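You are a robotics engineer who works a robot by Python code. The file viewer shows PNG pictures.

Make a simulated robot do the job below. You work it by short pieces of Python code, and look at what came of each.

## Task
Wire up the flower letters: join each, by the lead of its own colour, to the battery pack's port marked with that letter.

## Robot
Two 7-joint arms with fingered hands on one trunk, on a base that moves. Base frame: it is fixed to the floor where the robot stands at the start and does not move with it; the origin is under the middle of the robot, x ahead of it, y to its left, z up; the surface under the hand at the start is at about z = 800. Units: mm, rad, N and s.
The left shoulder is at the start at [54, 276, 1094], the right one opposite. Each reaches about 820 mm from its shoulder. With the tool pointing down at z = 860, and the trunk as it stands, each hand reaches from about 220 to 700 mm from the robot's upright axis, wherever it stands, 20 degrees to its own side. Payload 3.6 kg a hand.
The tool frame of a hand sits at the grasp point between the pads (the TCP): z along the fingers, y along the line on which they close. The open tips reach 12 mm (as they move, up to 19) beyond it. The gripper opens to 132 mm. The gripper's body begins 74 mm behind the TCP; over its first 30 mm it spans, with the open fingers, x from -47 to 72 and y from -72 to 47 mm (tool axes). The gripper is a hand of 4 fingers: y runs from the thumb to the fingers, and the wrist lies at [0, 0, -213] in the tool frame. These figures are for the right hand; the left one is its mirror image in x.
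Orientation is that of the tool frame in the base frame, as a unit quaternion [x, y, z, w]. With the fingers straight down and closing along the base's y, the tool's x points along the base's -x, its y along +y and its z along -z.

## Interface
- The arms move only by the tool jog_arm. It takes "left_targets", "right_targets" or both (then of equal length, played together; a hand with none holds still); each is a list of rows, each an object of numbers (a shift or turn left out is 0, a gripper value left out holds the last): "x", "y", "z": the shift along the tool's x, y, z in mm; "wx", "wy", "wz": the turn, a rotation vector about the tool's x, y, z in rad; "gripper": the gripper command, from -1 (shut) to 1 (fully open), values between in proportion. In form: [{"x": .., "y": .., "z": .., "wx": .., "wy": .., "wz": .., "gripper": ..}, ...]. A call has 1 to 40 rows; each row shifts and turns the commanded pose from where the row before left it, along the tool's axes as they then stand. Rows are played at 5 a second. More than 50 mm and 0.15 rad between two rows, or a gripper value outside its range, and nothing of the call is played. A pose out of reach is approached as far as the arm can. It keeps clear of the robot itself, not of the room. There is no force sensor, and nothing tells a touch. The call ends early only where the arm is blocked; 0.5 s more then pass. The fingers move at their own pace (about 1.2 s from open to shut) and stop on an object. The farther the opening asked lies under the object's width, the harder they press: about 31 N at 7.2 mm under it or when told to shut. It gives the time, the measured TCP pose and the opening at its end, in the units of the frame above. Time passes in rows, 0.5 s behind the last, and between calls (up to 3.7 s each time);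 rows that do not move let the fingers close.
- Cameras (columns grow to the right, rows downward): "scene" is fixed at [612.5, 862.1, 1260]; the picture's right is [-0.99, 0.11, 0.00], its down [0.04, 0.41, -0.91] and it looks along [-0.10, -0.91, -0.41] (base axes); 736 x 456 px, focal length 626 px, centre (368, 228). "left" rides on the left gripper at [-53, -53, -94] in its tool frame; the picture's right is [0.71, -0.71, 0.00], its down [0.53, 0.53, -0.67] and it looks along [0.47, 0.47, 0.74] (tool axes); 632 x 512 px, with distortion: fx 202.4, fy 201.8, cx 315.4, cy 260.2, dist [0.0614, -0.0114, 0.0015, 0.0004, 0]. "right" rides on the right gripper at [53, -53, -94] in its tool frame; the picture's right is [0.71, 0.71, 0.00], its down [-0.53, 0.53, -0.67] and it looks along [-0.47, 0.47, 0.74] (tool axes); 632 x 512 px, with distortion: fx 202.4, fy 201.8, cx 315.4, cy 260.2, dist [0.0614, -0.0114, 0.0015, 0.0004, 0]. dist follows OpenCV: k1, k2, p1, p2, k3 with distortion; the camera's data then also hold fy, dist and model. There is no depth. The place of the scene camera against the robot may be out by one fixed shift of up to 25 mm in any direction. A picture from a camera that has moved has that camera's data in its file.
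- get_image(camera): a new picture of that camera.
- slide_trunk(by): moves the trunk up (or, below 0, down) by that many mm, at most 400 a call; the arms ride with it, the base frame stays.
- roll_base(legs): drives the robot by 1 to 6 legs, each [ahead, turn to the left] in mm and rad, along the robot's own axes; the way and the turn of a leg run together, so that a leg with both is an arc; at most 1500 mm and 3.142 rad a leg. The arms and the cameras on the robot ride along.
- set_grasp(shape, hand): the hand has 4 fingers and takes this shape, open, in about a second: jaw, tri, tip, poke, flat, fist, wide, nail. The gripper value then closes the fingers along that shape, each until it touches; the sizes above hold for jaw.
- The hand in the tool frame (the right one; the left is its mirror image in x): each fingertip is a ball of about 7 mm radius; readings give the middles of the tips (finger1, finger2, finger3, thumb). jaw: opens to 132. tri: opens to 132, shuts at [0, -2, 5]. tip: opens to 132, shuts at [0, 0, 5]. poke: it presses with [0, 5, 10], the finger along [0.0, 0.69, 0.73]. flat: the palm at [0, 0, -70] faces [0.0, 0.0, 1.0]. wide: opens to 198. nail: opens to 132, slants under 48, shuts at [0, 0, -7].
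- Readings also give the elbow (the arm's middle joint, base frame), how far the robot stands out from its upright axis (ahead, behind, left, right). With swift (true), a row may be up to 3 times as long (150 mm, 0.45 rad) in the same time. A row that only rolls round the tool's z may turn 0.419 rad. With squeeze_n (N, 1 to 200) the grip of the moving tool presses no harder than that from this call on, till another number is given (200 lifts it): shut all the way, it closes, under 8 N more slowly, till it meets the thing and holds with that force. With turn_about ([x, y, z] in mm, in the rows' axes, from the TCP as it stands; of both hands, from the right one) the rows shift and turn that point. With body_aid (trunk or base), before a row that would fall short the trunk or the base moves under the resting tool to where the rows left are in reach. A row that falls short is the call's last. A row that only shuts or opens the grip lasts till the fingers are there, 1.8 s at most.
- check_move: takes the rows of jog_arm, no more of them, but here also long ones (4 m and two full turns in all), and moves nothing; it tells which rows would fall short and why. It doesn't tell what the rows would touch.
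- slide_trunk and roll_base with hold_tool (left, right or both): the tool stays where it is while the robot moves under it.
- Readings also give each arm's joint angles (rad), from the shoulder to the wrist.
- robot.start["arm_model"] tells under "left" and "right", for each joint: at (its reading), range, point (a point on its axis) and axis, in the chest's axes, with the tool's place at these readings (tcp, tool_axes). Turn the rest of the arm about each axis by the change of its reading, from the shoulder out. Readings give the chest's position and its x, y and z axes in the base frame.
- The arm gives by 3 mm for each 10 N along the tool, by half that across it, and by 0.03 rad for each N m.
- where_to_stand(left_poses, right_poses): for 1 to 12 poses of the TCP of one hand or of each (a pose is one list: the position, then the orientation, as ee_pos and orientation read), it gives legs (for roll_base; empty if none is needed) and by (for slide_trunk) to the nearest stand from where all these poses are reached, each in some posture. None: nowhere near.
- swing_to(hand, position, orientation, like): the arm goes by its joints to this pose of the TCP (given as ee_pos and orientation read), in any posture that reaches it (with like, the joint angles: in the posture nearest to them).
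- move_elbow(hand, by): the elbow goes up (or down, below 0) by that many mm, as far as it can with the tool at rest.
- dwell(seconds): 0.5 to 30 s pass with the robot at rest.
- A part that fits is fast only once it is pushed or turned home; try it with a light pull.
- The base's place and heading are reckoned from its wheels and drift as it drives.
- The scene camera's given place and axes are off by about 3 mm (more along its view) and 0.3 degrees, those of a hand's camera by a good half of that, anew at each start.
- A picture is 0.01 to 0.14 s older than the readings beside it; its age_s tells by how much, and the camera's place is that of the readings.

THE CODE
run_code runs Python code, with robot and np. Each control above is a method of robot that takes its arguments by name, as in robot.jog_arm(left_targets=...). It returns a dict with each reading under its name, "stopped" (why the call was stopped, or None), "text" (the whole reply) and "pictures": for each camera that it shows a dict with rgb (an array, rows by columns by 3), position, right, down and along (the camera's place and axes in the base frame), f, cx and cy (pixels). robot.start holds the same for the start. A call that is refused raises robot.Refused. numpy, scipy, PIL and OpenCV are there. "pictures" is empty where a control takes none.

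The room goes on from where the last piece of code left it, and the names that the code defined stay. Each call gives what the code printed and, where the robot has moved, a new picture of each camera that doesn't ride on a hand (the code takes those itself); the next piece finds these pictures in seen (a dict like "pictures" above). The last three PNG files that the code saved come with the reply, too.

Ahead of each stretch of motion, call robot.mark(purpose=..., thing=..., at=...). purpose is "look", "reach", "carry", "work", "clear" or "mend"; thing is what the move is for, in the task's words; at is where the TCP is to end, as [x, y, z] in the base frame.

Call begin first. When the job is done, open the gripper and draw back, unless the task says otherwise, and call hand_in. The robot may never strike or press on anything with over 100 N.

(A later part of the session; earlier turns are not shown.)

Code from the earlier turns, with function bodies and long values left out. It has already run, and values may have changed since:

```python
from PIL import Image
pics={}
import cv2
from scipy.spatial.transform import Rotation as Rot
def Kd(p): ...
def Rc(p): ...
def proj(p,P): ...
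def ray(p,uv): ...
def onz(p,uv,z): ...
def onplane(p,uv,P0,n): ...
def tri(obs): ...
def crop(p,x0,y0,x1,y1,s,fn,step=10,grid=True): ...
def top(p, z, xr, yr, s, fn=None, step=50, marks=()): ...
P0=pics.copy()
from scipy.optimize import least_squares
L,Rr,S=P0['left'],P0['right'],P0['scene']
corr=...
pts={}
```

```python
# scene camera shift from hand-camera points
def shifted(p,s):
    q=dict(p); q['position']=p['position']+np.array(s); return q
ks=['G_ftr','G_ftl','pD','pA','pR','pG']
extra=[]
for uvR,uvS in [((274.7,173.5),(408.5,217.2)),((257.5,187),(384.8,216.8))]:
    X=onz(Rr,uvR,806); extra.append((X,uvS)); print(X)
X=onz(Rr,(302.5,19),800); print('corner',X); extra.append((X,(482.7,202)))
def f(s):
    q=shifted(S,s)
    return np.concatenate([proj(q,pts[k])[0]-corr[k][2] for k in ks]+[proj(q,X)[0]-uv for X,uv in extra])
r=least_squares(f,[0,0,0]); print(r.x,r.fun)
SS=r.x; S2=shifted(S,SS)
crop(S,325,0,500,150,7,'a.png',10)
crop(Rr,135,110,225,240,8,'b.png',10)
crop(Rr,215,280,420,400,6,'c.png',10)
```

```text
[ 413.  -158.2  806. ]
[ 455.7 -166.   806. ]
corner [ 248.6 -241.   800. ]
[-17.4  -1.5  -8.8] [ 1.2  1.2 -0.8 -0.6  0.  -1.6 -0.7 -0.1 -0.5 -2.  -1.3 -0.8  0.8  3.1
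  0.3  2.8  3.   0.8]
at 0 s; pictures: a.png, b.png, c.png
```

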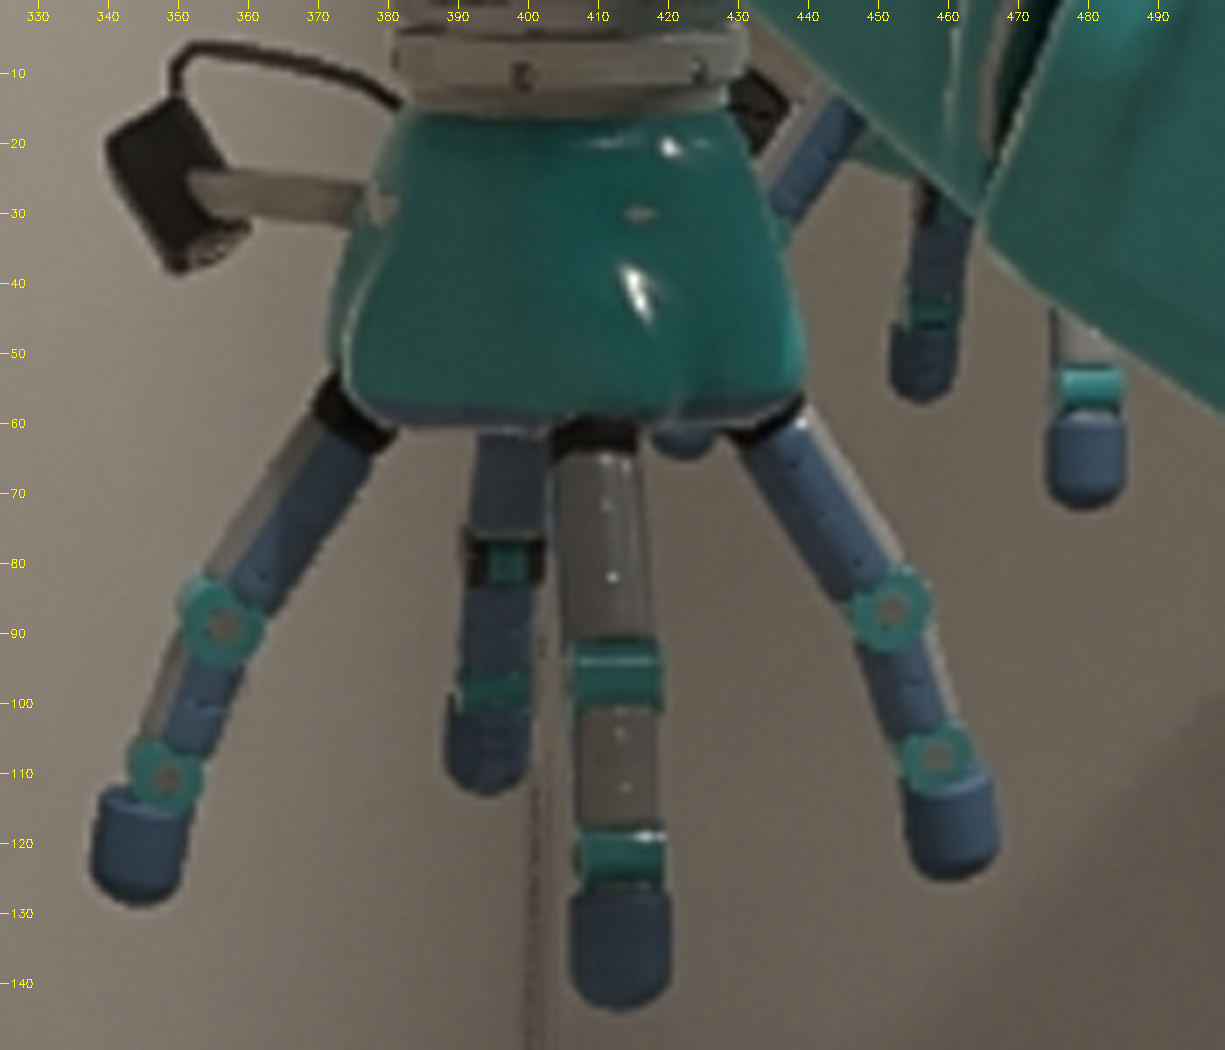

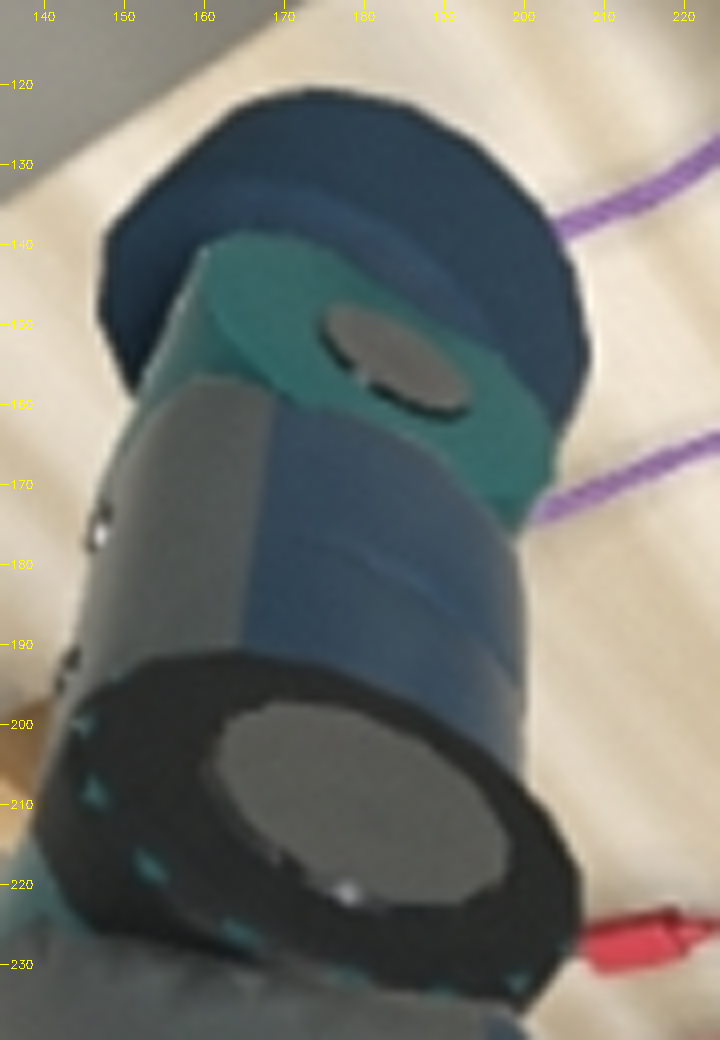

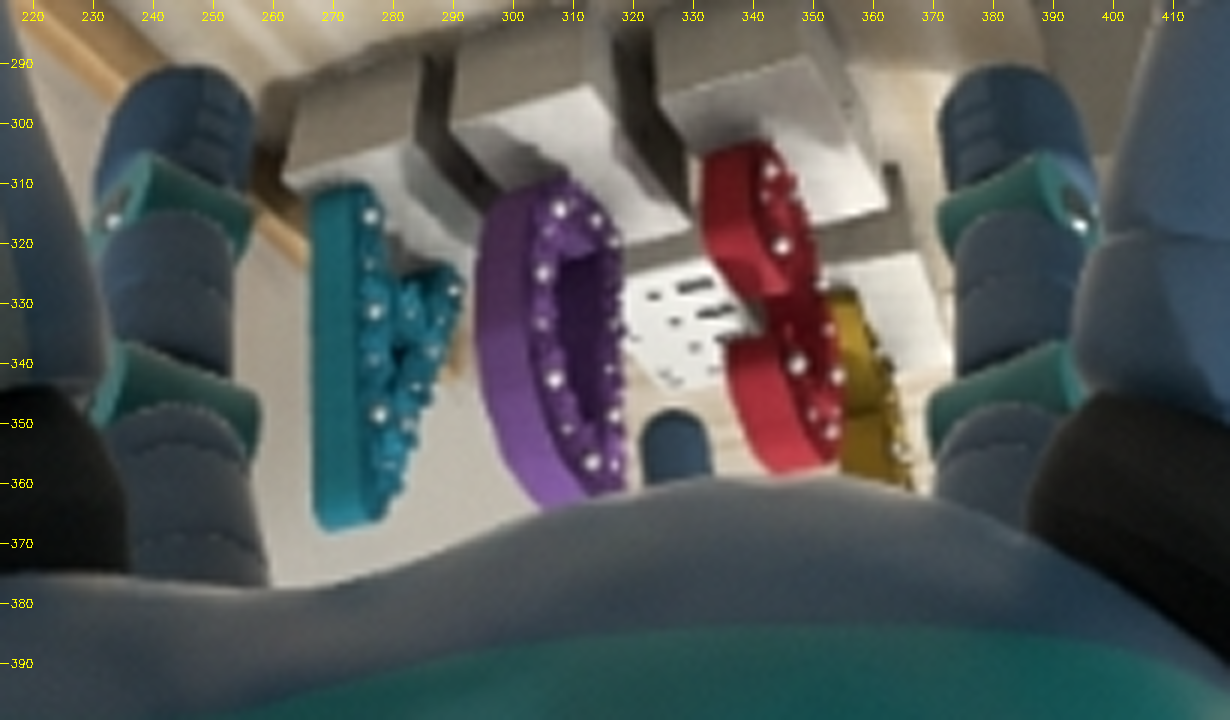

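```python
O=np.array([248.6,-241.0,0]); 
e1=onz(L,(240,229.5),800); e2=onz(L,(620,67),800); e3=onz(Rr,(380,262),800)
print(e1,e2,e3, np.degrees(np.arctan2(e1[0]-O[0],e1[1]-O[1])), np.degrees(np.arctan2(e3[0]-O[0],e3[1]-O[1])))
TH=-np.radians(20.6)
U=np.array([np.cos(TH),np.sin(TH),0]); V=np.array([-np.sin(TH),np.cos(TH),0]); Z=np.array([0,0,1.])
RT=np.c_[U,V,Z]
def T(P): return (np.array(P,float)-O)@RT
def B(p): return O+RT@np.array(p,float)
for k,X in pts.items(): print(k,T(X))
for k,uv,z in [('R_ftl',(316,417),854),('R_btl',(251.5,400.5),854),('R_ftr',(360,347.5),854),('G_ftl',(368,325.5),854),('G_ftr',(389.3,277.5),854),
 ('D_btl',(248.5,297),854),('A_ftl',(233,298),854),('A_btl',(184,291),854),('A_fbl',(237,332),800),('G_fbl',(368,362),800),
 ('pack_btl',(156.5,398),842.5),('pack_ftl',(226.5,412),842.5),('pack_btr',(214,330.5),842.5),('pack_fbl',(228,439),800),('switch',(211.5,341),845),
 ('rail_fl_bot',(96,380),800),('rail_bl_bot',(83,376),800),('table_bl',(34,421),800),('table_fl?',(197,455),800)]:
    print(k,T(onz(S2,uv,z)))
for k,uv,z in [('A_ftr',(283.5,303.5),854),('A_btr',(261.5,309.5),854),('D_btr',(289.7,299.7),854),('D_ftl',(329.5,317.3),854),('G_fbr',(346,275),800),('D_fbr',(312.5,279.5),800),('R_ftr',(367.5,321.3),854),('table_br',(91,165),800),('rail_fr',(136,214),800)]:
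    print('r',k,T(onz(Rr,uv,z)))
print('R sock',T(onplane(S2,(340.7,391.7),onz(S2,(316,417),854),U)),'G sock',T(onplane(S2,(380,310.7),pts['G_ftr'],U)))
for k,uv in [('Atop',(211,179)),('Dtop',(275,186)),('Gtop',(345,196)),('Rtop',(300,250))]:
    print(k,[ (u,T(onplane(S2,uv,B([u,0,0]),U))) for u in {'A':[315,325],'D':[225,235],'G':[135,145],'R':[135,145]}[k[0]]])
print('robot',T([0,0,0]))
```

```text
[466.7 317.3 800. ] [ 262.  -212.5  800. ] [401.2 168.2 800. ] 21.33560401681956 20.449158974496353
G_ftr [ 91.1 441.4 853.5]
G_ftl [ 92.2 558.6 854.7]
D_ftr [181.9 420.2 854.6]
pD [231.9 609.9 843. ]
pA [232.5 641.1 841.8]
pR [232.4 669.6 843.2]
pG [232.5 700.6 842.6]
G_btr [158.6 440.4 854.4]
R_ftl [ 99.1 720.2 854. ]
R_btl [166.8 713.7 854. ]
R_ftr [ 88.8 602.8 854. ]
G_ftl [ 91.3 558.3 854. ]
G_ftr [ 93.1 439.4 854. ]
D_btl [252.  533.1 854. ]
A_ftl [269.7 540.3 854. ]
A_btl [337.6 539.9 854. ]
A_fbl [271.9 534.7 800. ]
G_fbl [ 92.4 554.3 800. ]
pack_btl [266.6 721.3 842.5]
pack_ftl [189.8 722.7 842.5]
pack_btr [267.8 596.8 842.5]
pack_fbl [196.5 714.4 800. ]
switch [258.5 620.4 845. ]
rail_fl_bot [385.3 665.8 800. ]
rail_bl_bot [404.5 663.2 800. ]
table_bl [404.7 741.3 800. ]
table_fl? [216. 742. 800.]
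r A_ftr [271.2 426.7 854. ]
r A_btr [340.5 425.  854. ]
r D_btr [247.8 419.1 854. ]
r D_ftl [182.6 540.7 854. ]
r G_fbr [ 93.5 446.9 800. ]
r D_fbr [184.6 425.6 800. ]
r R_ftr [ 87.1 606.3 854. ]
r table_br [407.8   0.3 800. ]
r rail_fr [429.5  93.3 800. ]
R sock [ 99.1 642.9 823.3] G sock [ 91.1 499.8 839.2]
Atop [(315, array([315. , 482.3, 986.8])), (325, array([325. , 464.6, 979.8]))]
Dtop [(225, array([225. , 491.3, 988.9])), (235, array([235. , 468.3, 979.8]))]
Gtop [(135, array([135. , 497.2, 986.9])), (145, array([145. , 464.1, 973.6]))]
Rtop [(135, array([135. , 648.6, 988.2])), (145, array([145. , 623.1, 975. ]))]
robot [-317.5  138.1    0. ]
at 0 s; pictures: none, as the robot has not moved
```

```python
from scipy.spatial.transform import Slerp
AM=robot.start['arm_model']
def unit(v): v=np.array(v,float); return v/np.linalg.norm(v)
def fk(h,q,full=False):
    m=AM[h]; R=np.eye(3); t=np.zeros(3); P=[];A=[]
    for i in range(7):
        p=np.array(m['point'][i]); a=unit(m['axis'][i])
        P.append(R@p+t); A.append(R@a)
        Ri=Rot.from_rotvec(a*(q[i]-m['at'][i])).as_matrix()
        t=t+R@(p-Ri@p); R=R@Ri
    tcp=R@np.array(m['tcp'])+t; Rt=R@np.array(m['tool_axes']).T
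    return (tcp,Rt,np.array(P),np.array(A)) if full else (tcp,Rt)
CD={'right':unit([1,-1,0]),'left':unit([-1,-1,0])}
def Rac(h,a,c):
    a=unit(a); c=unit(np.array(c)-a*(np.array(c)@a))
    W=np.c_[a,c,np.cross(a,c)]; Tl=np.c_[Z,CD[h],np.cross(Z,CD[h])]
    return W@Tl.T
def Rplug(h,p,n,th):
    p=unit(p); n=unit(np.array(n)-p*(np.array(n)@p))
    return Rac(h,p*np.cos(th)-n*np.sin(th),p*np.sin(th)+n*np.cos(th))
def dirT(deg): return U*np.cos(np.radians(deg))+V*np.sin(np.radians(deg))
def chest_at(u,v,hd,dz=0):
    f=dirT(hd); l=dirT(hd+90); Rb=np.c_[f,l,Z]
    return B([u,v,0])+Rb@np.array([14,0,1073+dz]), Rb@np.array(robot.start['chest axes']).T
def ik(h,P,R,ch,q0,iters=150):
    cp,cR=ch; Pt=cR.T@(P-cp); Rt=cR.T@R; q=np.array(q0,float); rg=np.array(AM[h]['range'])
    mid=rg.mean(1); sp=rg[:,1]-rg[:,0]
    for _ in range(iters):
        t,Rq,Pj,A=fk(h,q,True)
        e=np.r_[(Pt-t)/300,Rot.from_matrix(Rt@Rq.T).as_rotvec()]
        J=np.r_[np.cross(A,t-Pj).T/300,A.T]
        Jp=J.T@np.linalg.inv(J@J.T+1e-3*np.eye(6))
        g=-((q-mid)/(sp/2))**7*0.1
        dq=Jp@e+(np.eye(7)-np.linalg.pinv(J)@J)@g
        n=np.abs(dq).max(); q=np.clip(q+dq*min(1,0.2/max(n,1e-9)),rg[:,0],rg[:,1])
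        if n<1e-4: break
    t,Rq,Pj,A=fk(h,q,True)
    return q,np.linalg.norm(Pt-t),Rot.from_matrix(Rt@Rq.T).magnitude(),cp+Pj@cR.T
for h in ['left','right']:
    t,Rq,Pj,A=fk(h,AM[h]['at'],True); print(h,np.linalg.norm(Pj[3]-Pj[1]),np.linalg.norm(Pj[5]-Pj[3]),np.linalg.norm(Pj[1]-Pj[0]))
th=np.radians(30)
def test(stand,h,seq):
    ch=chest_at(*stand); q=np.array(AM[h]['at'])
    for name,P,R in seq:
        q,ep,er,J=ik(h,B(P),R,ch,q)
        print(f'{h} {name:10s} ep {ep:5.1f} er {er:.2f} q',np.array2string(q,precision=2),'elbow',T(J[3]),'wrist',T(J[5]))
for stand in [(-258,149,0),(-280,230,0)]:
    print(stand)
    test(stand,'right',[('mid',(200,37,950),Rplug('right',dirT(-60),Z,1.0)),('Pb',(297,37,815),Rplug('right',dirT(-5),Z,th)),('Dsock',(165,415,845),Rplug('right',dirT(25),Z,th)),('Dsock0',(165,404,845),Rplug('right',dirT(0),Z,th)),('Asock',(290,325,845),Rplug('right',dirT(10),Z,th)),('Gsock',(70,500,845),Rplug('right',dirT(0),Z,.8))])
    test(stand,'left',[('Pa',(297,80,815),Rplug('left',dirT(-5),Z,th)),('mid',(232,500,1050),Rplug('left',dirT(-70),Z,1.0)),('pack90',(232,620,865),Rplug('left',-Z,dirT(90),th)),('pack45',(232,620,865),Rplug('left',-Z,dirT(45),th)),('Dtop',(235,480,970),Rac('left',-Z,V)),('Atop',(365,482,945),Rac('left',-Z,V)),('Aout',(365,325,945),Rac('left',-Z,V))])
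```

```text
left 313.36899974311433 289.4712075492138 68.03183078530229
right 313.3618674950735 289.5264063949953 68.00433809691849
(-258, 149, 0)
right mid        ep   0.0 er 0.00 q [ 2.14  0.52 -1.83  1.72  1.75 -1.54 -1.4 ] elbow [  69.1 -115.6 1250.9] wrist [ 142.5  136.6 1129.2]
right Pb         ep   0.0 er 0.00 q [ 1.52  0.6  -1.8   1.88  0.32 -1.44 -1.84] elbow [ 101.  -196.4 1068. ] wrist [113.3  53.  921.5]
right Dsock      ep   0.0 er 0.00 q [ 1.75 -0.28 -1.66  1.22  0.51 -1.22 -2.09] elbow [  36.2   71.8 1061.1] wrist [ -2.1 337.  951.5]
right Dsock0     ep  91.4 er 0.14 q [ 1.77 -0.4  -1.6   0.82  0.65 -1.49 -2.02] elbow [   9.4   99.4 1055.2] wrist [ 48.2 373.5 970.4]
right Asock      ep   0.0 er 0.00 q [ 1.7  -0.12 -1.69  1.1   0.56 -1.19 -2.1 ] elbow [  66.4   28.3 1061.1] wrist [108.4 292.9 951.5]
right Gsock      ep 261.0 er 0.40 q [ 2.16 -0.4  -1.56  0.5   1.29 -1.38 -2.1 ] elbow [ -21.7  125.5 1141.7] wrist [  86.1  394.  1129.8]
left Pa         ep   0.0 er 0.00 q [ 1.87  0.05 -2.06  1.44 -2.47  1.14  1.49] elbow [  84.2  304.2 1120.5] wrist [113.4  96.1 921.4]
left mid        ep 225.2 er 0.61 q [ 2.74  1.39 -2.57  1.58 -2.86 -1.2   1.  ] elbow [-116.7  636.5 1313.9] wrist [ 166.3  576.6 1324. ]
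left pack90     ep 227.0 er 0.70 q [ 2.2   1.28 -2.57  1.37 -2.86 -1.13  3.  ] elbow [ -31.3  633.5 1253.2] wrist [ 239.8  646.8 1152.4]
left pack45     ep 149.0 er 0.52 q [ 1.82  0.95 -2.57  0.75 -2.86 -1.68  2.67] elbow [  57.2  580.8 1169.1] wrist [ 322.7  666.2 1091.4]
left Dtop       ep 327.1 er 1.26 q [ 2.92  0.55 -2.57  2.11 -2.86 -0.77  3.  ] elbow [-108.7  393.5 1403.2] wrist [  75.4  270.5 1216.7]
left Atop       ep 327.6 er 1.18 q [ 2.54  0.55 -2.57  1.48 -2.86 -0.93  3.  ] elbow [  -3.6  408.3 1341.6] wrist [ 237.9  295.1 1228.8]
left Aout       ep 302.2 er 1.21 q [ 2.55  0.23 -2.57  1.41 -2.57 -0.99  3.  ] elbow [  -4.9  312.6 1316.8] wrist [ 217.7  185.3 1182.5]
(-280, 230, 0)
right mid        ep   0.0 er 0.00 q [ 2.07  0.75 -1.85  1.83  1.62 -1.54 -1.49] elbow [  42.8 -109.7 1244.2] wrist [ 142.5  136.6 1129.2]
right Pb         ep   0.0 er 0.00 q [ 1.41  0.84 -1.73  1.92  0.21 -1.29 -1.95] elbow [  50.5 -192.1 1062.2] wrist [113.3  53.  921.5]
right Dsock      ep   0.0 er 0.00 q [ 1.73 -0.01 -1.72  1.57  0.44 -1.28 -1.98] elbow [  58.6   84.9 1080.2] wrist [ -2.1 337.  951.5]
right Dsock0     ep   0.0 er 0.00 q [ 1.83 -0.24 -1.73  1.29  0.74 -1.53 -1.81] elbow [  19.5  148.9 1082.8] wrist [-19.4 404.  951.5]
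right Asock      ep   0.0 er 0.00 q [ 1.68  0.15 -1.74  1.4   0.5  -1.19 -2.02] elbow [  76.4   35.3 1079.6] wrist [108.4 292.9 951.5]
right Gsock      ep  89.9 er 0.14 q [ 2.03 -0.4  -1.59  0.89  1.16 -1.42 -1.97] elbow [ -29.3  198.3 1114.1] wrist [ -11.6  476.1 1034.4]
left Pa         ep   0.0 er 0.00 q [ 1.78 -0.19 -1.98  0.96 -2.36  1.05  1.21] elbow [  32.7  330.2 1071.4] wrist [113.4  96.1 921.4]
left mid        ep 159.9 er 0.36 q [ 2.66  1.1  -2.57  1.65 -2.86 -0.95  0.99] elbow [ -92.1  647.7 1346. ] wrist [ 173.8  548.9 1288.4]
left pack90     ep 193.8 er 0.66 q [ 2.21  1.08 -2.57  1.49 -2.86 -0.96  3.  ] elbow [ -18.1  667.5 1266.1] wrist [ 234.9  629.1 1130.7]
left pack45     ep 137.1 er 0.43 q [ 1.9   0.83 -2.57  0.89 -2.86 -1.56  2.81] elbow [  49.6  624.2 1185.2] wrist [ 319.4  657.9 1085.8]
left Dtop       ep 301.9 er 1.17 q [ 2.83  0.36 -2.57  1.94 -2.66 -0.89  3.  ] elbow [-102.3  419.  1380.3] wrist [  88.2  309.8 1191.6]
left Atop       ep 303.3 er 1.20 q [ 2.47  0.38 -2.57  1.32 -2.74 -0.98  3.  ] elbow [  -6.6  443.2 1315.7] wrist [ 234.6  325.8 1206.9]
left Aout       ep 281.0 er 1.28 q [ 2.47  0.09 -2.57  1.16 -2.53 -1.03  3.  ] elbow [ -14.1  360.9 1281.5] wrist [ 214.4  218.  1175.8]
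at 0 s; pictures: none, as the robot has not moved
```

```python
g=dict(S); g['rgb']=(255*(S['rgb']/255.)**0.7).astype(np.uint8)
crop(g,400,100,736,456,3,'a.png',20)
crop(Rr,130,0,560,170,3,'b.png',20)
crop(L,200,130,520,370,4,'c.png',20)
for uv in [(563,165),(578,195),(530,443),(600,215)]:
    print(uv,[onplane(S2,uv,[0,y,0],[0,1,0]) for y in (0,100,200)])
for uv in [(343,92),(372,134),(406,3),(388,129),(365,87)]:
    print(uv,[onz(Rr,uv,z) for z in (100,200,300)])
```

```text
(563, 165) [array([210.1,   0. , 955. ]), array([254.9, 100. , 989.4]), array([ 299.6,  200. , 1023.8])]
(578, 195) [array([179.8,   0. , 905.7]), array([228. , 100. , 945.8]), array([276.3, 200. , 986. ])]
(530, 443) [array([202.6,   0. , 415.4]), array([248.2, 100. , 512.6]), array([293.8, 200. , 609.7])]
(600, 215) [array([139. ,   0. , 870.5]), array([192. , 100. , 914.8]), array([245., 200., 959.])]
(343, 92) [array([230.4, -78.7, 100. ]), array([234. , -89.7, 200. ]), array([ 237.6, -100.7,  300. ])]
(372, 134) [array([228.8, 126. , 100. ]), array([232.5,  96.1, 200. ]), array([236.3,  66.2, 300. ])]
(406, 3) [array([ -50.5, -100.3,  100. ]), array([ -21.1, -109.4,  200. ]), array([   8.4, -118.4,  300. ])]
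(388, 129) [array([168.6, 161.1, 100. ]), array([177.9, 128. , 200. ]), array([187.2,  94.9, 300. ])]
(365, 87) [array([159.6, -27.7, 100. ]), array([169.8, -43.4, 200. ]), array([179.9, -59.1, 300. ])]
at 0 s; pictures: a.png, b.png, c.png
```

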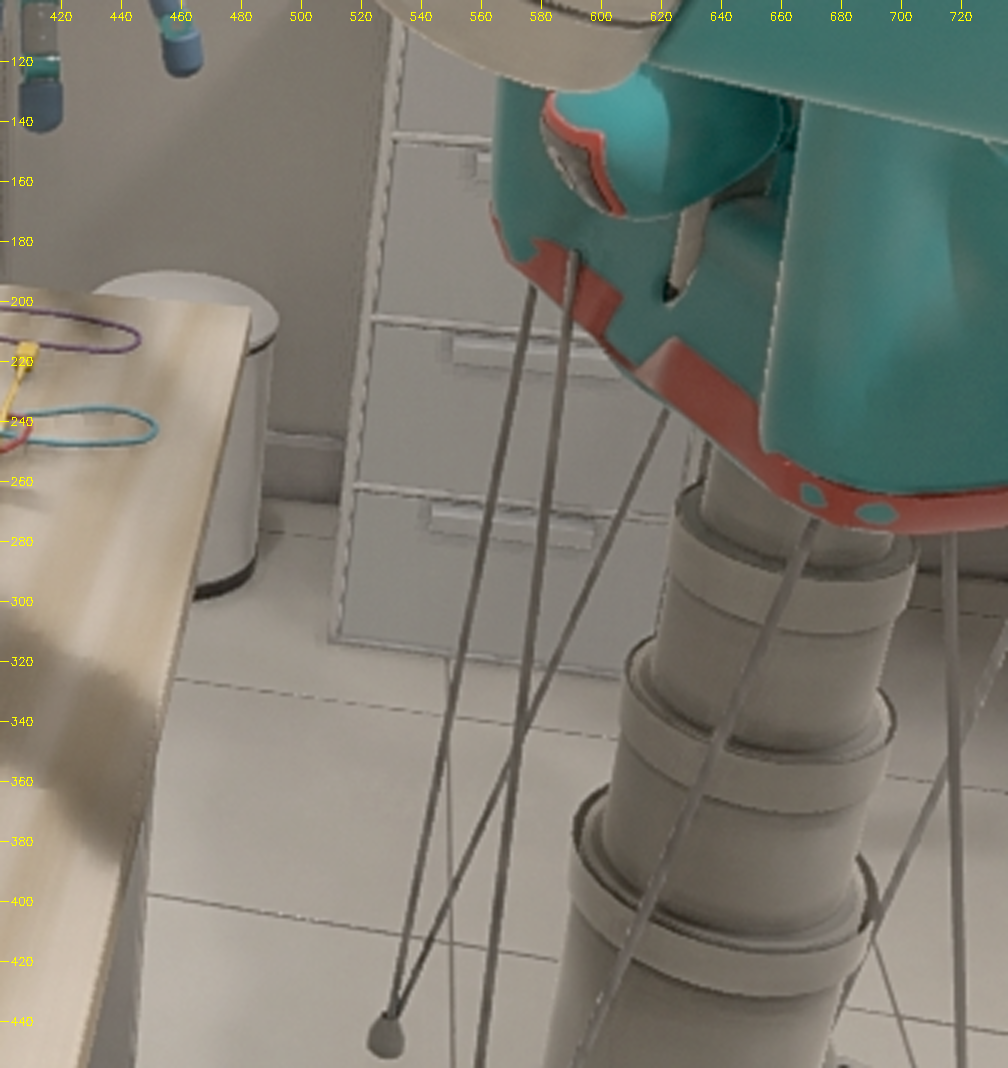

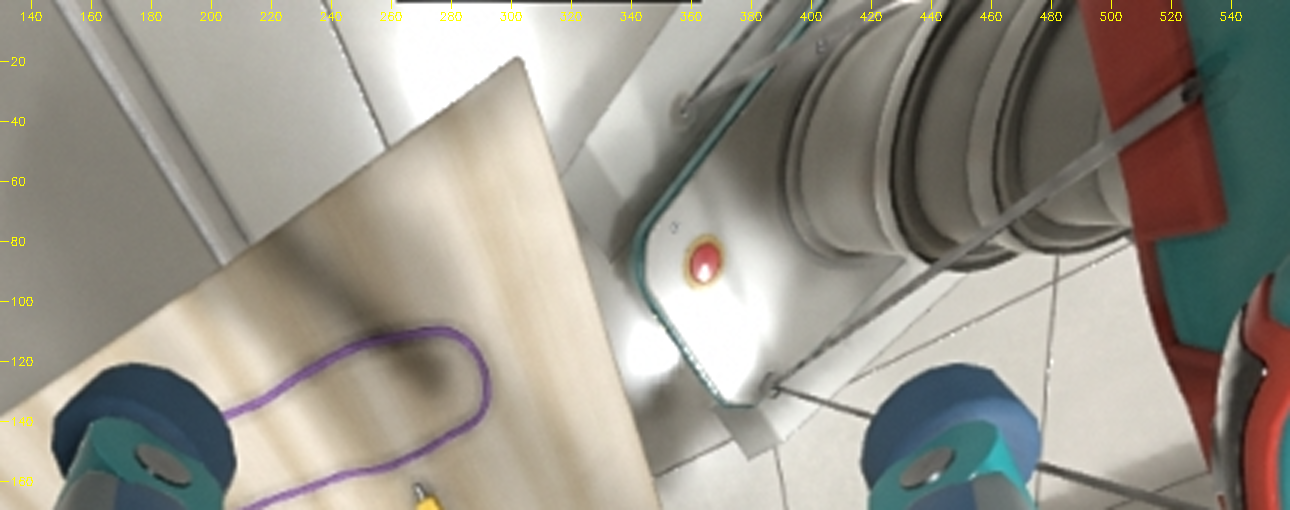

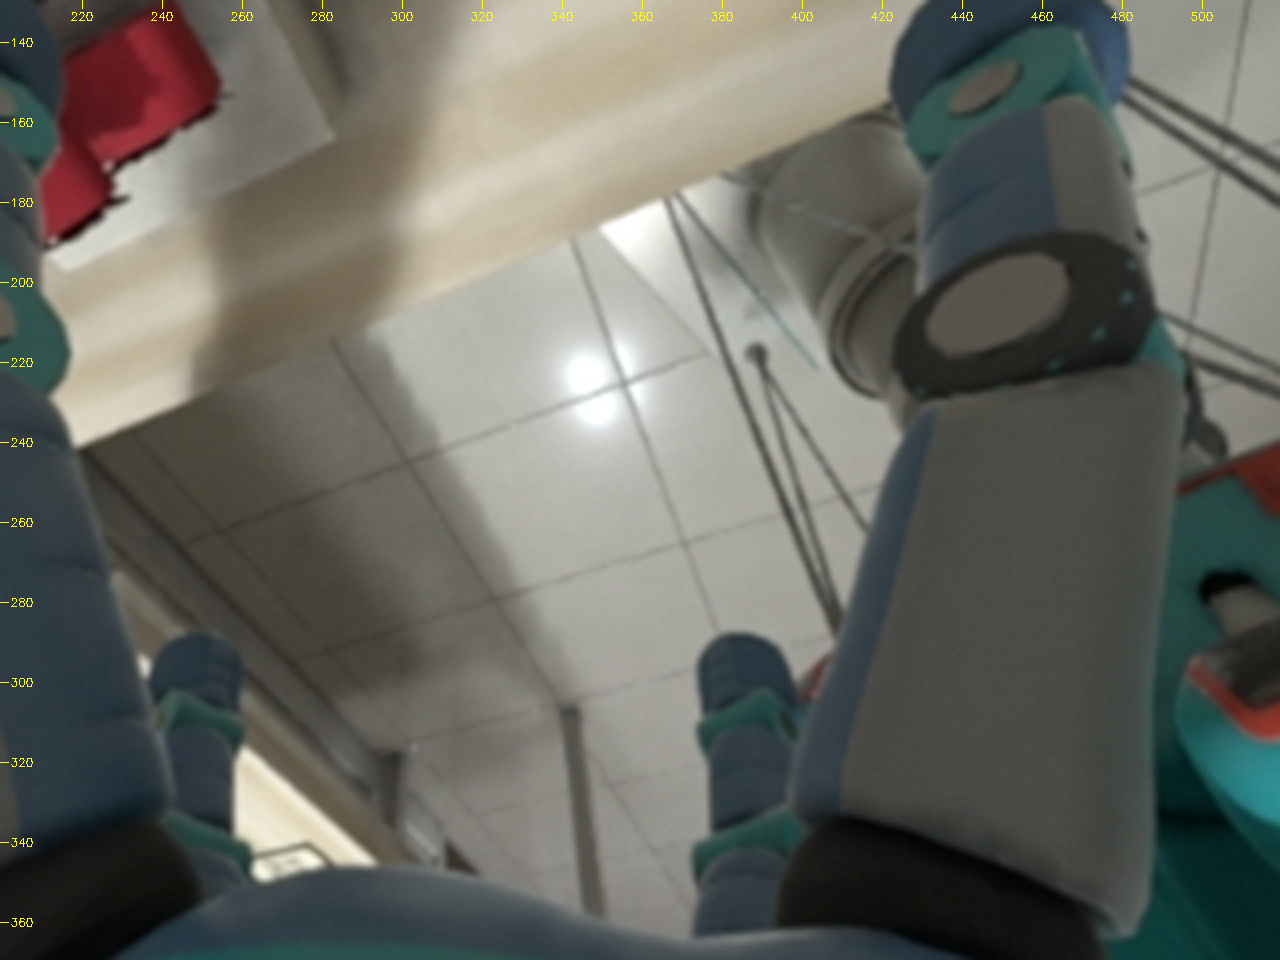

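```python
def interp(P0_,R0_,P1,R1,n):
    sl=Slerp([0,1],Rot.from_matrix([R0_,R1]))
    return [(P0_+(P1-P0_)*t,sl(t).as_matrix()) for t in np.linspace(0,1,n+1)[1:]]
def marg(h,q):
    rg=np.array(AM[h]['range']); m=np.minimum(q-rg[:,0],rg[:,1]-q); return m.min(),int(m.argmin())+1
def testp(stand,h,seq,q0=None,verbose=True):
    ch=chest_at(*stand); q=np.array(AM[h]['at'] if q0 is None else q0)
    t,Rq=fk(h,q); Pp=ch[0]+ch[1]@t; Rp=ch[1]@Rq; out=[]
    for name,P,R in seq:
        n=int(max(np.linalg.norm(B(P)-Pp)/40,Rot.from_matrix(R@Rp.T).magnitude()/0.2))+1; w=0
        for Pi,Ri in interp(Pp,Rp,B(P),R,n):
            q,ep,er,J=ik(h,Pi,Ri,ch,q,12); w=max(w,ep)
        q,ep,er,J=ik(h,Pi,Ri,ch,q,40)
        Pp,Rp=B(P),R; m=marg(h,q); out.append((name,ep,m))
        if verbose: print(f'{h} {name:8s} ep {ep:4.0f}/{w:4.0f} m {m[0]:.2f}@{m[1]} q',np.array2string(q,precision=2),'el',T(J[3]).round(),'wr',T(J[5]).round())
    return out
for stand in [(-260,230,0),(-260,280,0),(-280,260,-8)]:
    print(stand)
    testp(stand,'right',[('mid',(200,37,950),Rplug('right',dirT(-60),Z,1.0)),('Pb',(297,37,815),Rplug('right',dirT(-5),Z,th)),('Dsock',(165,412,845),Rplug('right',dirT(22),Z,th)),('Dsock0',(165,404,845),Rplug('right',dirT(0),Z,th)),('Asock',(290,325,845),Rplug('right',dirT(10),Z,th)),('Gsock',(70,500,845),Rplug('right',dirT(0),Z,.8))])
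    testp(stand,'left',[('Pa',(297,80,815),Rplug('left',dirT(-5),Z,th)),('mid',(232,400,1050),Rplug('left',dirT(0),Z,1.4)),('pack45',(232,620,865),Rplug('left',-Z,dirT(45),th)),('pack90',(232,700,865),Rplug('left',-Z,dirT(90),th)),('Dtop',(235,480,970),Rac('left',-Z,V)),('Atop',(365,482,945),Rac('left',-Z,V)),('Aout',(365,325,945),Rac('left',-Z,V)),('Y1',(125,135,815),Rplug('left',dirT(-85),Z,th)),('Gsock',(70,500,845),Rplug('left',dirT(0),Z,.8)),('Rsock',(70,660,845),Rplug('left',dirT(-5),Z,.8))])
```

```text
(-260, 230, 0)
right mid      ep    0/   0 m 0.47@6 q [ 2.09  0.77 -1.85  1.91  1.63 -1.54 -1.43] el [  59. -113. 1250.] wr [ 142.  137. 1129.]
right Pb       ep    0/   0 m 0.52@4 q [ 1.49  0.83 -1.86  2.    0.22 -1.33 -1.83] el [  75. -185. 1083.] wr [113.  53. 921.]
right Dsock    ep    0/   0 m 0.35@2 q [ 1.74 -0.05 -1.71  1.6   0.46 -1.38 -1.94] el [  74.   95. 1078.] wr [ -6. 343. 951.]
right Dsock0   ep    0/   0 m 0.15@2 q [ 1.83 -0.25 -1.72  1.34  0.74 -1.59 -1.78] el [  37.  152. 1082.] wr [-19. 404. 951.]
right Asock    ep    0/   0 m 0.55@2 q [ 1.72  0.14 -1.78  1.48  0.52 -1.24 -1.95] el [  96.   39. 1091.] wr [108. 293. 951.]
right Gsock    ep   93/  94 m 0.00@2 q [ 2.07 -0.4  -1.58  0.94  1.18 -1.45 -1.92] el [ -13.  201. 1122.] wr [  -9.  478. 1038.]
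left Pa       ep    0/   0 m 0.23@2 q [ 1.81 -0.18 -1.97  1.06 -2.37  1.1   1.27] el [  54.  331. 1080.] wr [113.  96. 921.]
left mid      ep    0/   0 m 0.56@6 q [ 2.08  0.99 -1.6   1.67 -1.2   1.44  0.27] el [  29.  637. 1257.] wr [ 196.  400. 1260.]
left pack45   ep    0/   0 m 0.41@6 q [ 1.52  1.13 -1.71  1.05 -0.8   1.6   0.11] el [  28.  713. 1123.] wr [ 307.  695. 1049.]
left pack90   ep    0/   0 m 0.68@6 q [ 1.36  1.42 -1.59  1.18 -0.73  1.33  0.62] el [ -46.  774. 1124.] wr [ 232.  806. 1049.]
left Dtop     ep    0/   0 m 0.57@6 q [ 1.88  1.11 -1.64  1.65 -1.2   1.44  1.65] el [  28.  680. 1210.] wr [ 235.  480. 1183.]
left Atop     ep    0/   0 m 0.49@6 q [ 1.78  0.7  -1.66  0.81 -1.17  1.52  1.21] el [  92.  577. 1162.] wr [ 365.  482. 1158.]
left Aout     ep    0/   0 m 0.26@4 q [ 1.83  0.2  -1.62  0.29 -1.17  1.61  1.23] el [  94.  425. 1134.] wr [ 365.  325. 1158.]
left Y1       ep    0/   0 m 0.64@4 q [ 1.21  0.59 -1.45  1.87 -2.12  0.34 -0.59] el [ 76. 599. 985.] wr [109. 319. 921.]
left Gsock    ep  122/ 117 m 0.00@4 q [ 0.31  1.22 -0.69  2.51 -2.85  1.65  0.58] el [-144.  794.  960.] wr [-13. 536. 952.]
left Rsock    ep    0/ 127 m 0.00@4 q [-0.64  1.15  0.43  2.51 -2.31  0.95 -0.23] el [-340.  795.  990.] wr [-78. 673. 998.]
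(-260, 280, 0)
right mid      ep    0/   0 m 0.46@6 q [ 2.05  0.92 -1.85  2.    1.56 -1.55 -1.49] el [  45. -110. 1244.] wr [ 142.  137. 1129.]
right Pb       ep    0/   0 m 0.47@4 q [ 1.42  0.99 -1.82  2.04  0.14 -1.25 -1.89] el [  48. -180. 1080.] wr [113.  53. 921.]
right Dsock    ep    0/   0 m 0.49@2 q [ 1.7   0.09 -1.73  1.8   0.4  -1.44 -1.91] el [  91.  102. 1079.] wr [ -6. 343. 951.]
right Dsock0   ep    0/   0 m 0.29@2 q [ 1.86 -0.11 -1.78  1.58  0.76 -1.61 -1.65] el [  59.  172. 1105.] wr [-19. 404. 951.]
right Asock    ep    0/   0 m 0.69@2 q [ 1.72  0.29 -1.82  1.65  0.47 -1.25 -1.89] el [ 104.   46. 1103.] wr [108. 293. 951.]
right Gsock    ep    0/   0 m 0.01@2 q [ 2.05 -0.39 -1.62  1.25  1.17 -1.48 -1.77] el [  -8.  247. 1120.] wr [-78. 500. 998.]
left Pa       ep    0/   0 m 0.03@2 q [ 1.73 -0.38 -1.91  0.67 -2.33  1.04  1.06] el [  16.  341. 1041.] wr [113.  96. 921.]
left mid      ep    0/   0 m 0.56@6 q [ 2.09  0.86 -1.58  1.6  -1.19  1.45  0.34] el [  46.  648. 1259.] wr [ 196.  400. 1260.]
left pack45   ep    0/   0 m 0.47@6 q [ 1.53  1.1  -1.68  1.17 -0.81  1.54  0.24] el [  34.  755. 1124.] wr [ 307.  695. 1049.]
left pack90   ep    0/   0 m 0.78@6 q [ 1.38  1.43 -1.57  1.35 -0.77  1.23  0.77] el [ -46.  824. 1128.] wr [ 232.  806. 1049.]
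left Dtop     ep    0/   0 m 0.58@6 q [ 1.91  0.99 -1.64  1.62 -1.18  1.42  1.74] el [  47.  698. 1214.] wr [ 235.  480. 1183.]
left Atop     ep    0/   0 m 0.49@6 q [ 1.8   0.59 -1.66  0.76 -1.16  1.52  1.27] el [  98.  594. 1160.] wr [ 365.  482. 1158.]
left Aout     ep   14/  14 m 0.30@4 q [ 1.85  0.15 -1.6   0.34 -1.17  1.59  1.33] el [  89.  458. 1136.] wr [ 349.  331. 1157.]
left Y1       ep    0/   0 m 0.69@5 q [ 1.25  0.44 -1.44  1.75 -2.17  0.37 -0.52] el [ 85. 601. 979.] wr [109. 319. 921.]
left Gsock    ep  106/ 101 m 0.00@4 q [ 1.26  1.12 -1.67  2.51 -2.82  1.77  1.21] el [  15.  779. 1062.] wr [ -5. 507. 963.]
left Rsock    ep   97/ 154 m 0.00@4 q [ 1.04  2.03 -1.7   2.51 -2.86  0.73  0.93] el [-223.  856. 1182.] wr [-56. 722. 988.]
(-280, 260, -8)
right mid      ep    0/   0 m 0.50@6 q [ 2.05  0.65 -1.81  1.71  1.58 -1.51 -1.63] el [   6.  -96. 1235.] wr [ 142.  137. 1129.]
right Pb       ep    0/   0 m 0.72@4 q [ 1.51  0.73 -1.83  1.79  0.24 -1.13 -1.93] el [  12. -168. 1079.] wr [113.  53. 921.]
right Dsock    ep    0/   0 m 0.34@2 q [ 1.73 -0.06 -1.7   1.56  0.42 -1.25 -2.02] el [  30.   84. 1076.] wr [ -6. 343. 951.]
right Dsock0   ep    0/   0 m 0.14@2 q [ 1.78 -0.26 -1.68  1.32  0.63 -1.51 -1.89] el [   3.  141. 1070.] wr [-19. 404. 951.]
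right Asock    ep    0/   0 m 0.47@2 q [ 1.71  0.07 -1.75  1.33  0.5  -1.08 -2.06] el [  42.   42. 1080.] wr [108. 293. 951.]
right Gsock    ep   90/  92 m 0.00@2 q [ 2.09 -0.4  -1.57  1.    1.15 -1.38 -1.97] el [ -41.  198. 1126.] wr [ -16.  472. 1037.]
left Pa       ep    0/   0 m 0.30@2 q [ 1.77 -0.11 -1.99  1.02 -2.34  1.13  1.26] el [  60.  335. 1076.] wr [113.  96. 921.]
left mid      ep    0/   0 m 0.54@6 q [ 2.07  1.09 -1.62  1.72 -1.21  1.47  0.36] el [  51.  651. 1255.] wr [ 196.  400. 1260.]
left pack45   ep    0/   0 m 0.47@6 q [ 1.46  1.32 -1.67  1.23 -0.81  1.54  0.2 ] el [  34.  745. 1129.] wr [ 307.  695. 1049.]
left pack90   ep    0/   0 m 0.77@6 q [ 1.27  1.62 -1.55  1.35 -0.71  1.24  0.68] el [ -44.  802. 1136.] wr [ 232.  806. 1049.]
left Dtop     ep    0/   0 m 0.54@6 q [ 1.83  1.23 -1.6   1.73 -1.23  1.47  1.75] el [  48.  700. 1203.] wr [ 235.  480. 1183.]
left Atop     ep    0/   0 m 0.51@6 q [ 1.76  0.87 -1.66  0.97 -1.2   1.5   1.33] el [ 105.  609. 1168.] wr [ 365.  482. 1158.]
left Aout     ep    0/   0 m 0.45@6 q [ 1.82  0.43 -1.65  0.58 -1.15  1.55  1.41] el [ 116.  472. 1151.] wr [ 365.  325. 1158.]
left Y1       ep    0/   0 m 0.63@4 q [ 1.08  0.64 -1.3   1.89 -2.22  0.45 -0.54] el [ 87. 605. 958.] wr [109. 319. 921.]
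left Gsock    ep  143/ 136 m 0.00@4 q [ 0.51  1.35 -0.97  2.51 -2.86  1.76  0.89] el [ -63.  808. 1007.] wr [  7. 534. 946.]
left Rsock    ep   63/ 179 m 0.00@4 q [ 1.75  2.43 -2.44  2.51 -2.83  0.6   0.39] el [-290.  818. 1138.] wr [-69. 707. 988.]
at 0 s; pictures: none, as the robot has not moved
```

```python
ST={}; CMD={}; GR={'left':1.0,'right':1.0}
def pose(r,h): return np.array(r[h+'_ee_pos'],float),Rot.from_quat(r[h+'_orientation']).as_matrix()
def upd(r,sync=()):
    ST['r']=r
    for h in sync: CMD[h]=pose(r,h)
    if r.get('stopped'): print('STOPPED',r['stopped'])
    return r
def snap(c):
    r=robot.get_image(camera=c); p=r['pictures'][c]
    if c=='scene': p=shifted(p,SS)
    else:
        rr=r if c+'_ee_pos' in r else ST['r']
        p['tcp']=pose(rr,c); p['tips']=np.array(rr[c+'_fingertips'],float)
    return p
def save(p,fn,s=2):
    Image.fromarray(cv2.resize(p['rgb'],None,fx=s,fy=s,interpolation=cv2.INTER_CUBIC)).save(fn)
tgt=B([-275,250,0]); x0,y0,h0=robot.start['robot x, y, heading']
d=tgt[:2]-[x0,y0]; a=np.arctan2(d[1],d[0]); hd=TH+np.radians(-6)
legs=[[0,float(a-h0)],[float(np.linalg.norm(d)),0],[0,float(hd-a)]]; print(legs)
robot.mark(purpose='reach',thing='purple lead',at=[float(v) for v in B([75,85,1093])])
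r=upd(robot.roll_base(legs=legs),sync=('left','right'))
print(r['text'])
P1={c:snap(c) for c in ['left','right','scene']}
save(P1['left'],'a.png'); save(P1['right'],'b.png')
```

```text
[[0, 0.8516161469631904], [118.19992580595193, 0], [0, -1.313873727993682]]
time: 7.4
left_ee_pos: [542.1, -25.4, 1057.6]
left_orientation: [0.255, 0.967, 0.0, -0.001]
left_finger_gap: 132.1
left_shape: jaw
left_fingertips: [[-72.8, 0.3, 4.9], [-0.4, 73.5, 4.6], [73.2, 0.3, 4.7], [0.3, -73.1, 4.8]]
left_joint angles: [1.751, 0.67, -0.988, 1.475, -1.381, 1.922, -0.333]
left_elbow: [561.8, 244.5, 1171.1]
right_ee_pos: [295.5, -167.0, 1093.1]
right_orientation: [0.254, 0.967, 0.0, -0.001]
right_finger_gap: 131.7
right_shape: jaw
right_fingertips: [[71.6, -0.4, 5.0], [-0.4, 72.0, 4.3], [-72.0, -0.4, 5.3], [-0.3, -72.1, 4.5]]
right_joint angles: [1.702, 0.871, -0.733, 2.032, 2.077, -1.995, 0.122]
right_elbow: [172.8, -392.3, 1177.6]
trunk travel left (down, up): [-350.0, 326.0]
robot x, y, heading: [88.6, 122.0, -0.522]
stands out: [548.0, 256.0, 412.0, 475.0]
chest position: [99.1, 113.2, 1073.6]
chest axes: [[0.8689, -0.4909, -0.0632], [0.4919, 0.8707, 0.0], [0.0551, -0.0311, 0.998]]
at 7 s; pictures: scene, a.png, b.png
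```

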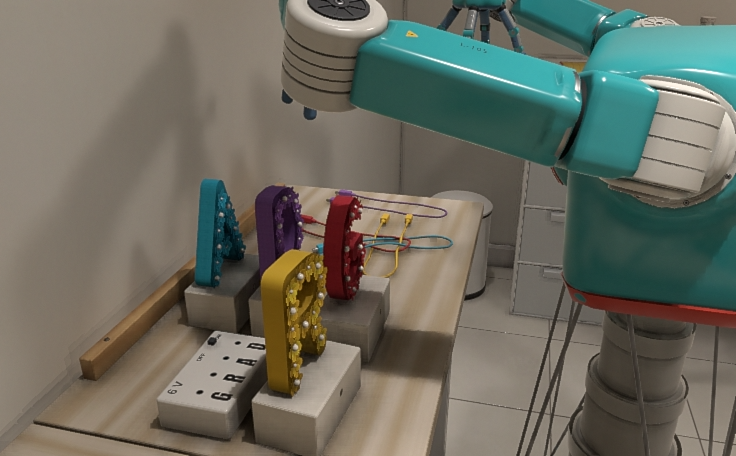

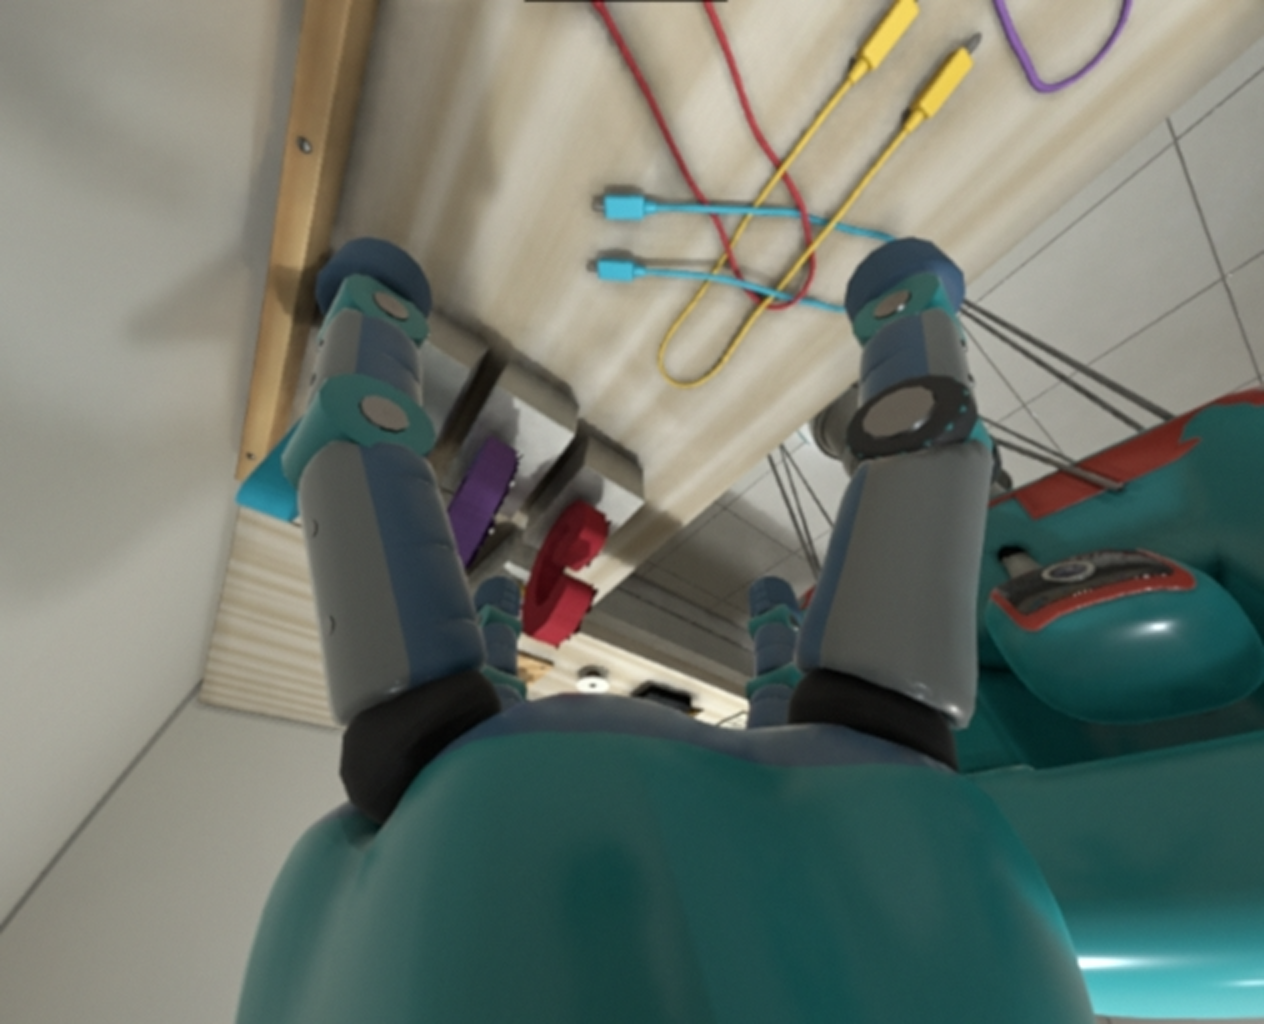

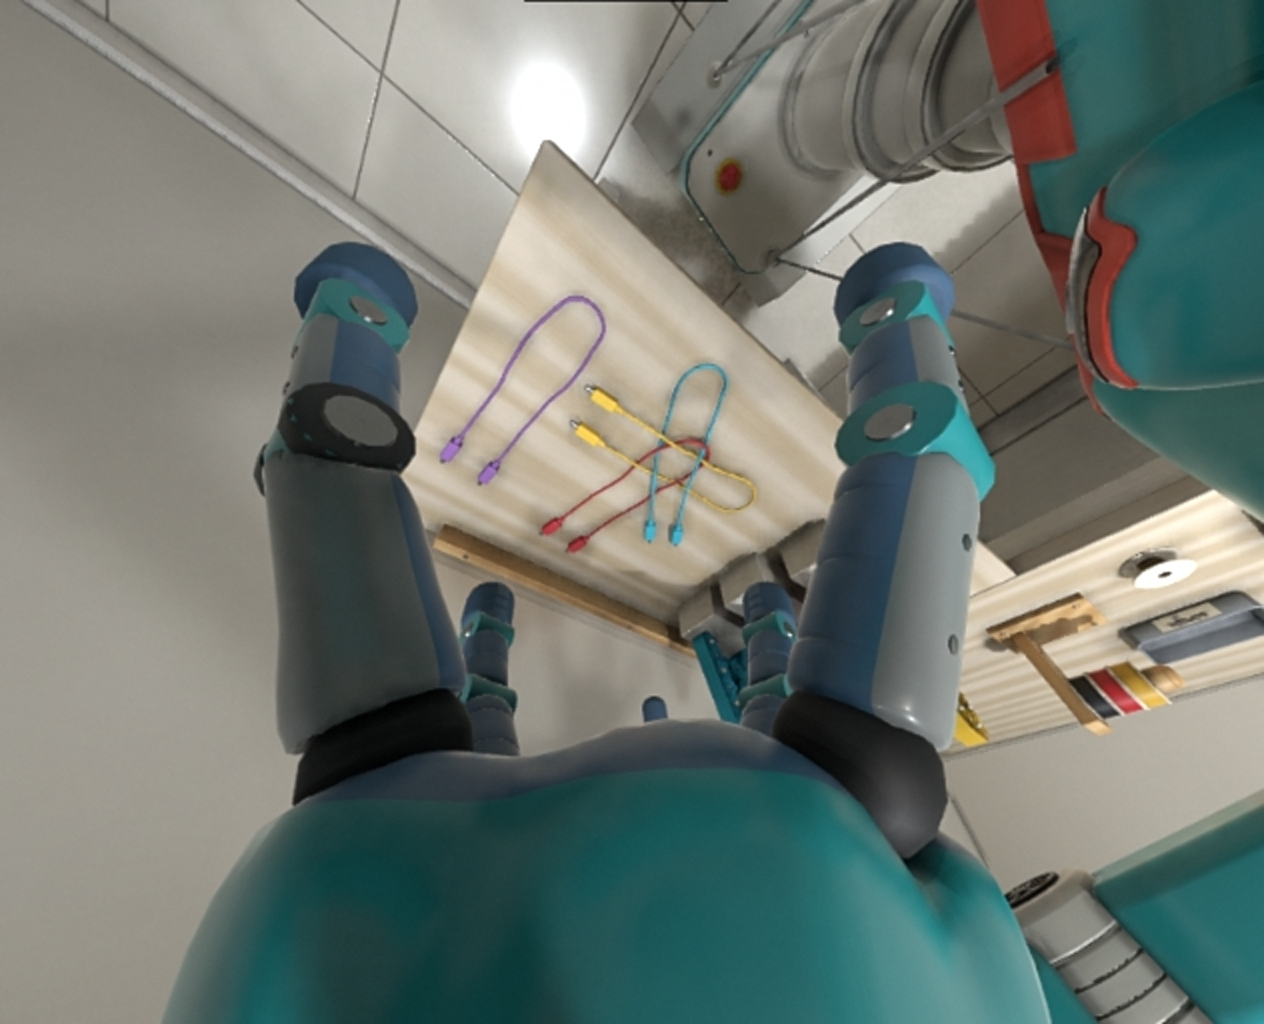

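```python
def topT(p,z,ur,vr,s,fn=None,step=50,marks=(),gamma=1):
    us=ur[1]-np.arange(int((ur[1]-ur[0])*s))/s; vs=vr[1]-np.arange(int((vr[1]-vr[0])*s))/s
    Vg,Ug=np.meshgrid(vs,us)
    W=O+np.c_[Ug.ravel(),Vg.ravel(),np.full(Ug.size,z)]@RT.T
    uv=proj(p,W).astype(np.float32)
    im=cv2.remap(p['rgb'],uv[:,0].reshape(Ug.shape),uv[:,1].reshape(Ug.shape),cv2.INTER_CUBIC).copy()
    if gamma!=1: im=(255*(im/255.)**gamma).astype(np.uint8)
    ov=im.copy()
    for x in range(int(np.ceil(ur[0]/step))*step,int(ur[1])+1,step):
        r=int(round((ur[1]-x)*s)); cv2.line(ov,(0,r),(im.shape[1],r),(0,0,255),1)
        for i in (im,ov): cv2.putText(i,str(x),(2,r-2),0,0.45,(0,0,255),1)
    for y in range(int(np.ceil(vr[0]/step))*step,int(vr[1])+1,step):
        c=int(round((vr[1]-y)*s)); cv2.line(ov,(c,0),(c,im.shape[0]),(0,0,255),1)
        for i in (im,ov): cv2.putText(i,str(y),(c+2,12),0,0.45,(0,0,255),1)
    im=cv2.addWeighted(im,0.75,ov,0.25,0)
    for m in marks:
        cv2.drawMarker(im,(int(round((vr[1]-m[1])*s)),int(round((ur[1]-m[0])*s))),(0,255,0),cv2.MARKER_CROSS,12,1)
    if fn: Image.fromarray(im).save(fn)
    return im
print(T([88.6,122,0]),np.degrees(-0.522-TH))
topT(P1['right'],806,(-20,420),(-20,460),2.5,'a.png')
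topT(P0['right'],806,(-20,420),(-20,460),2.5,'b.png')
topT(P1['left'],806,(-20,420),(-20,460),2.5,'c.png')
for h in CMD: print(h,T(CMD[h][0]))
```

```text
[-277.5  283.5    0. ] -9.308396905828973
left [ 198.9  305.1 1057.6]
right [  17.9   85.8 1093.1]
at 7 s; pictures: a.png, b.png, c.png
```

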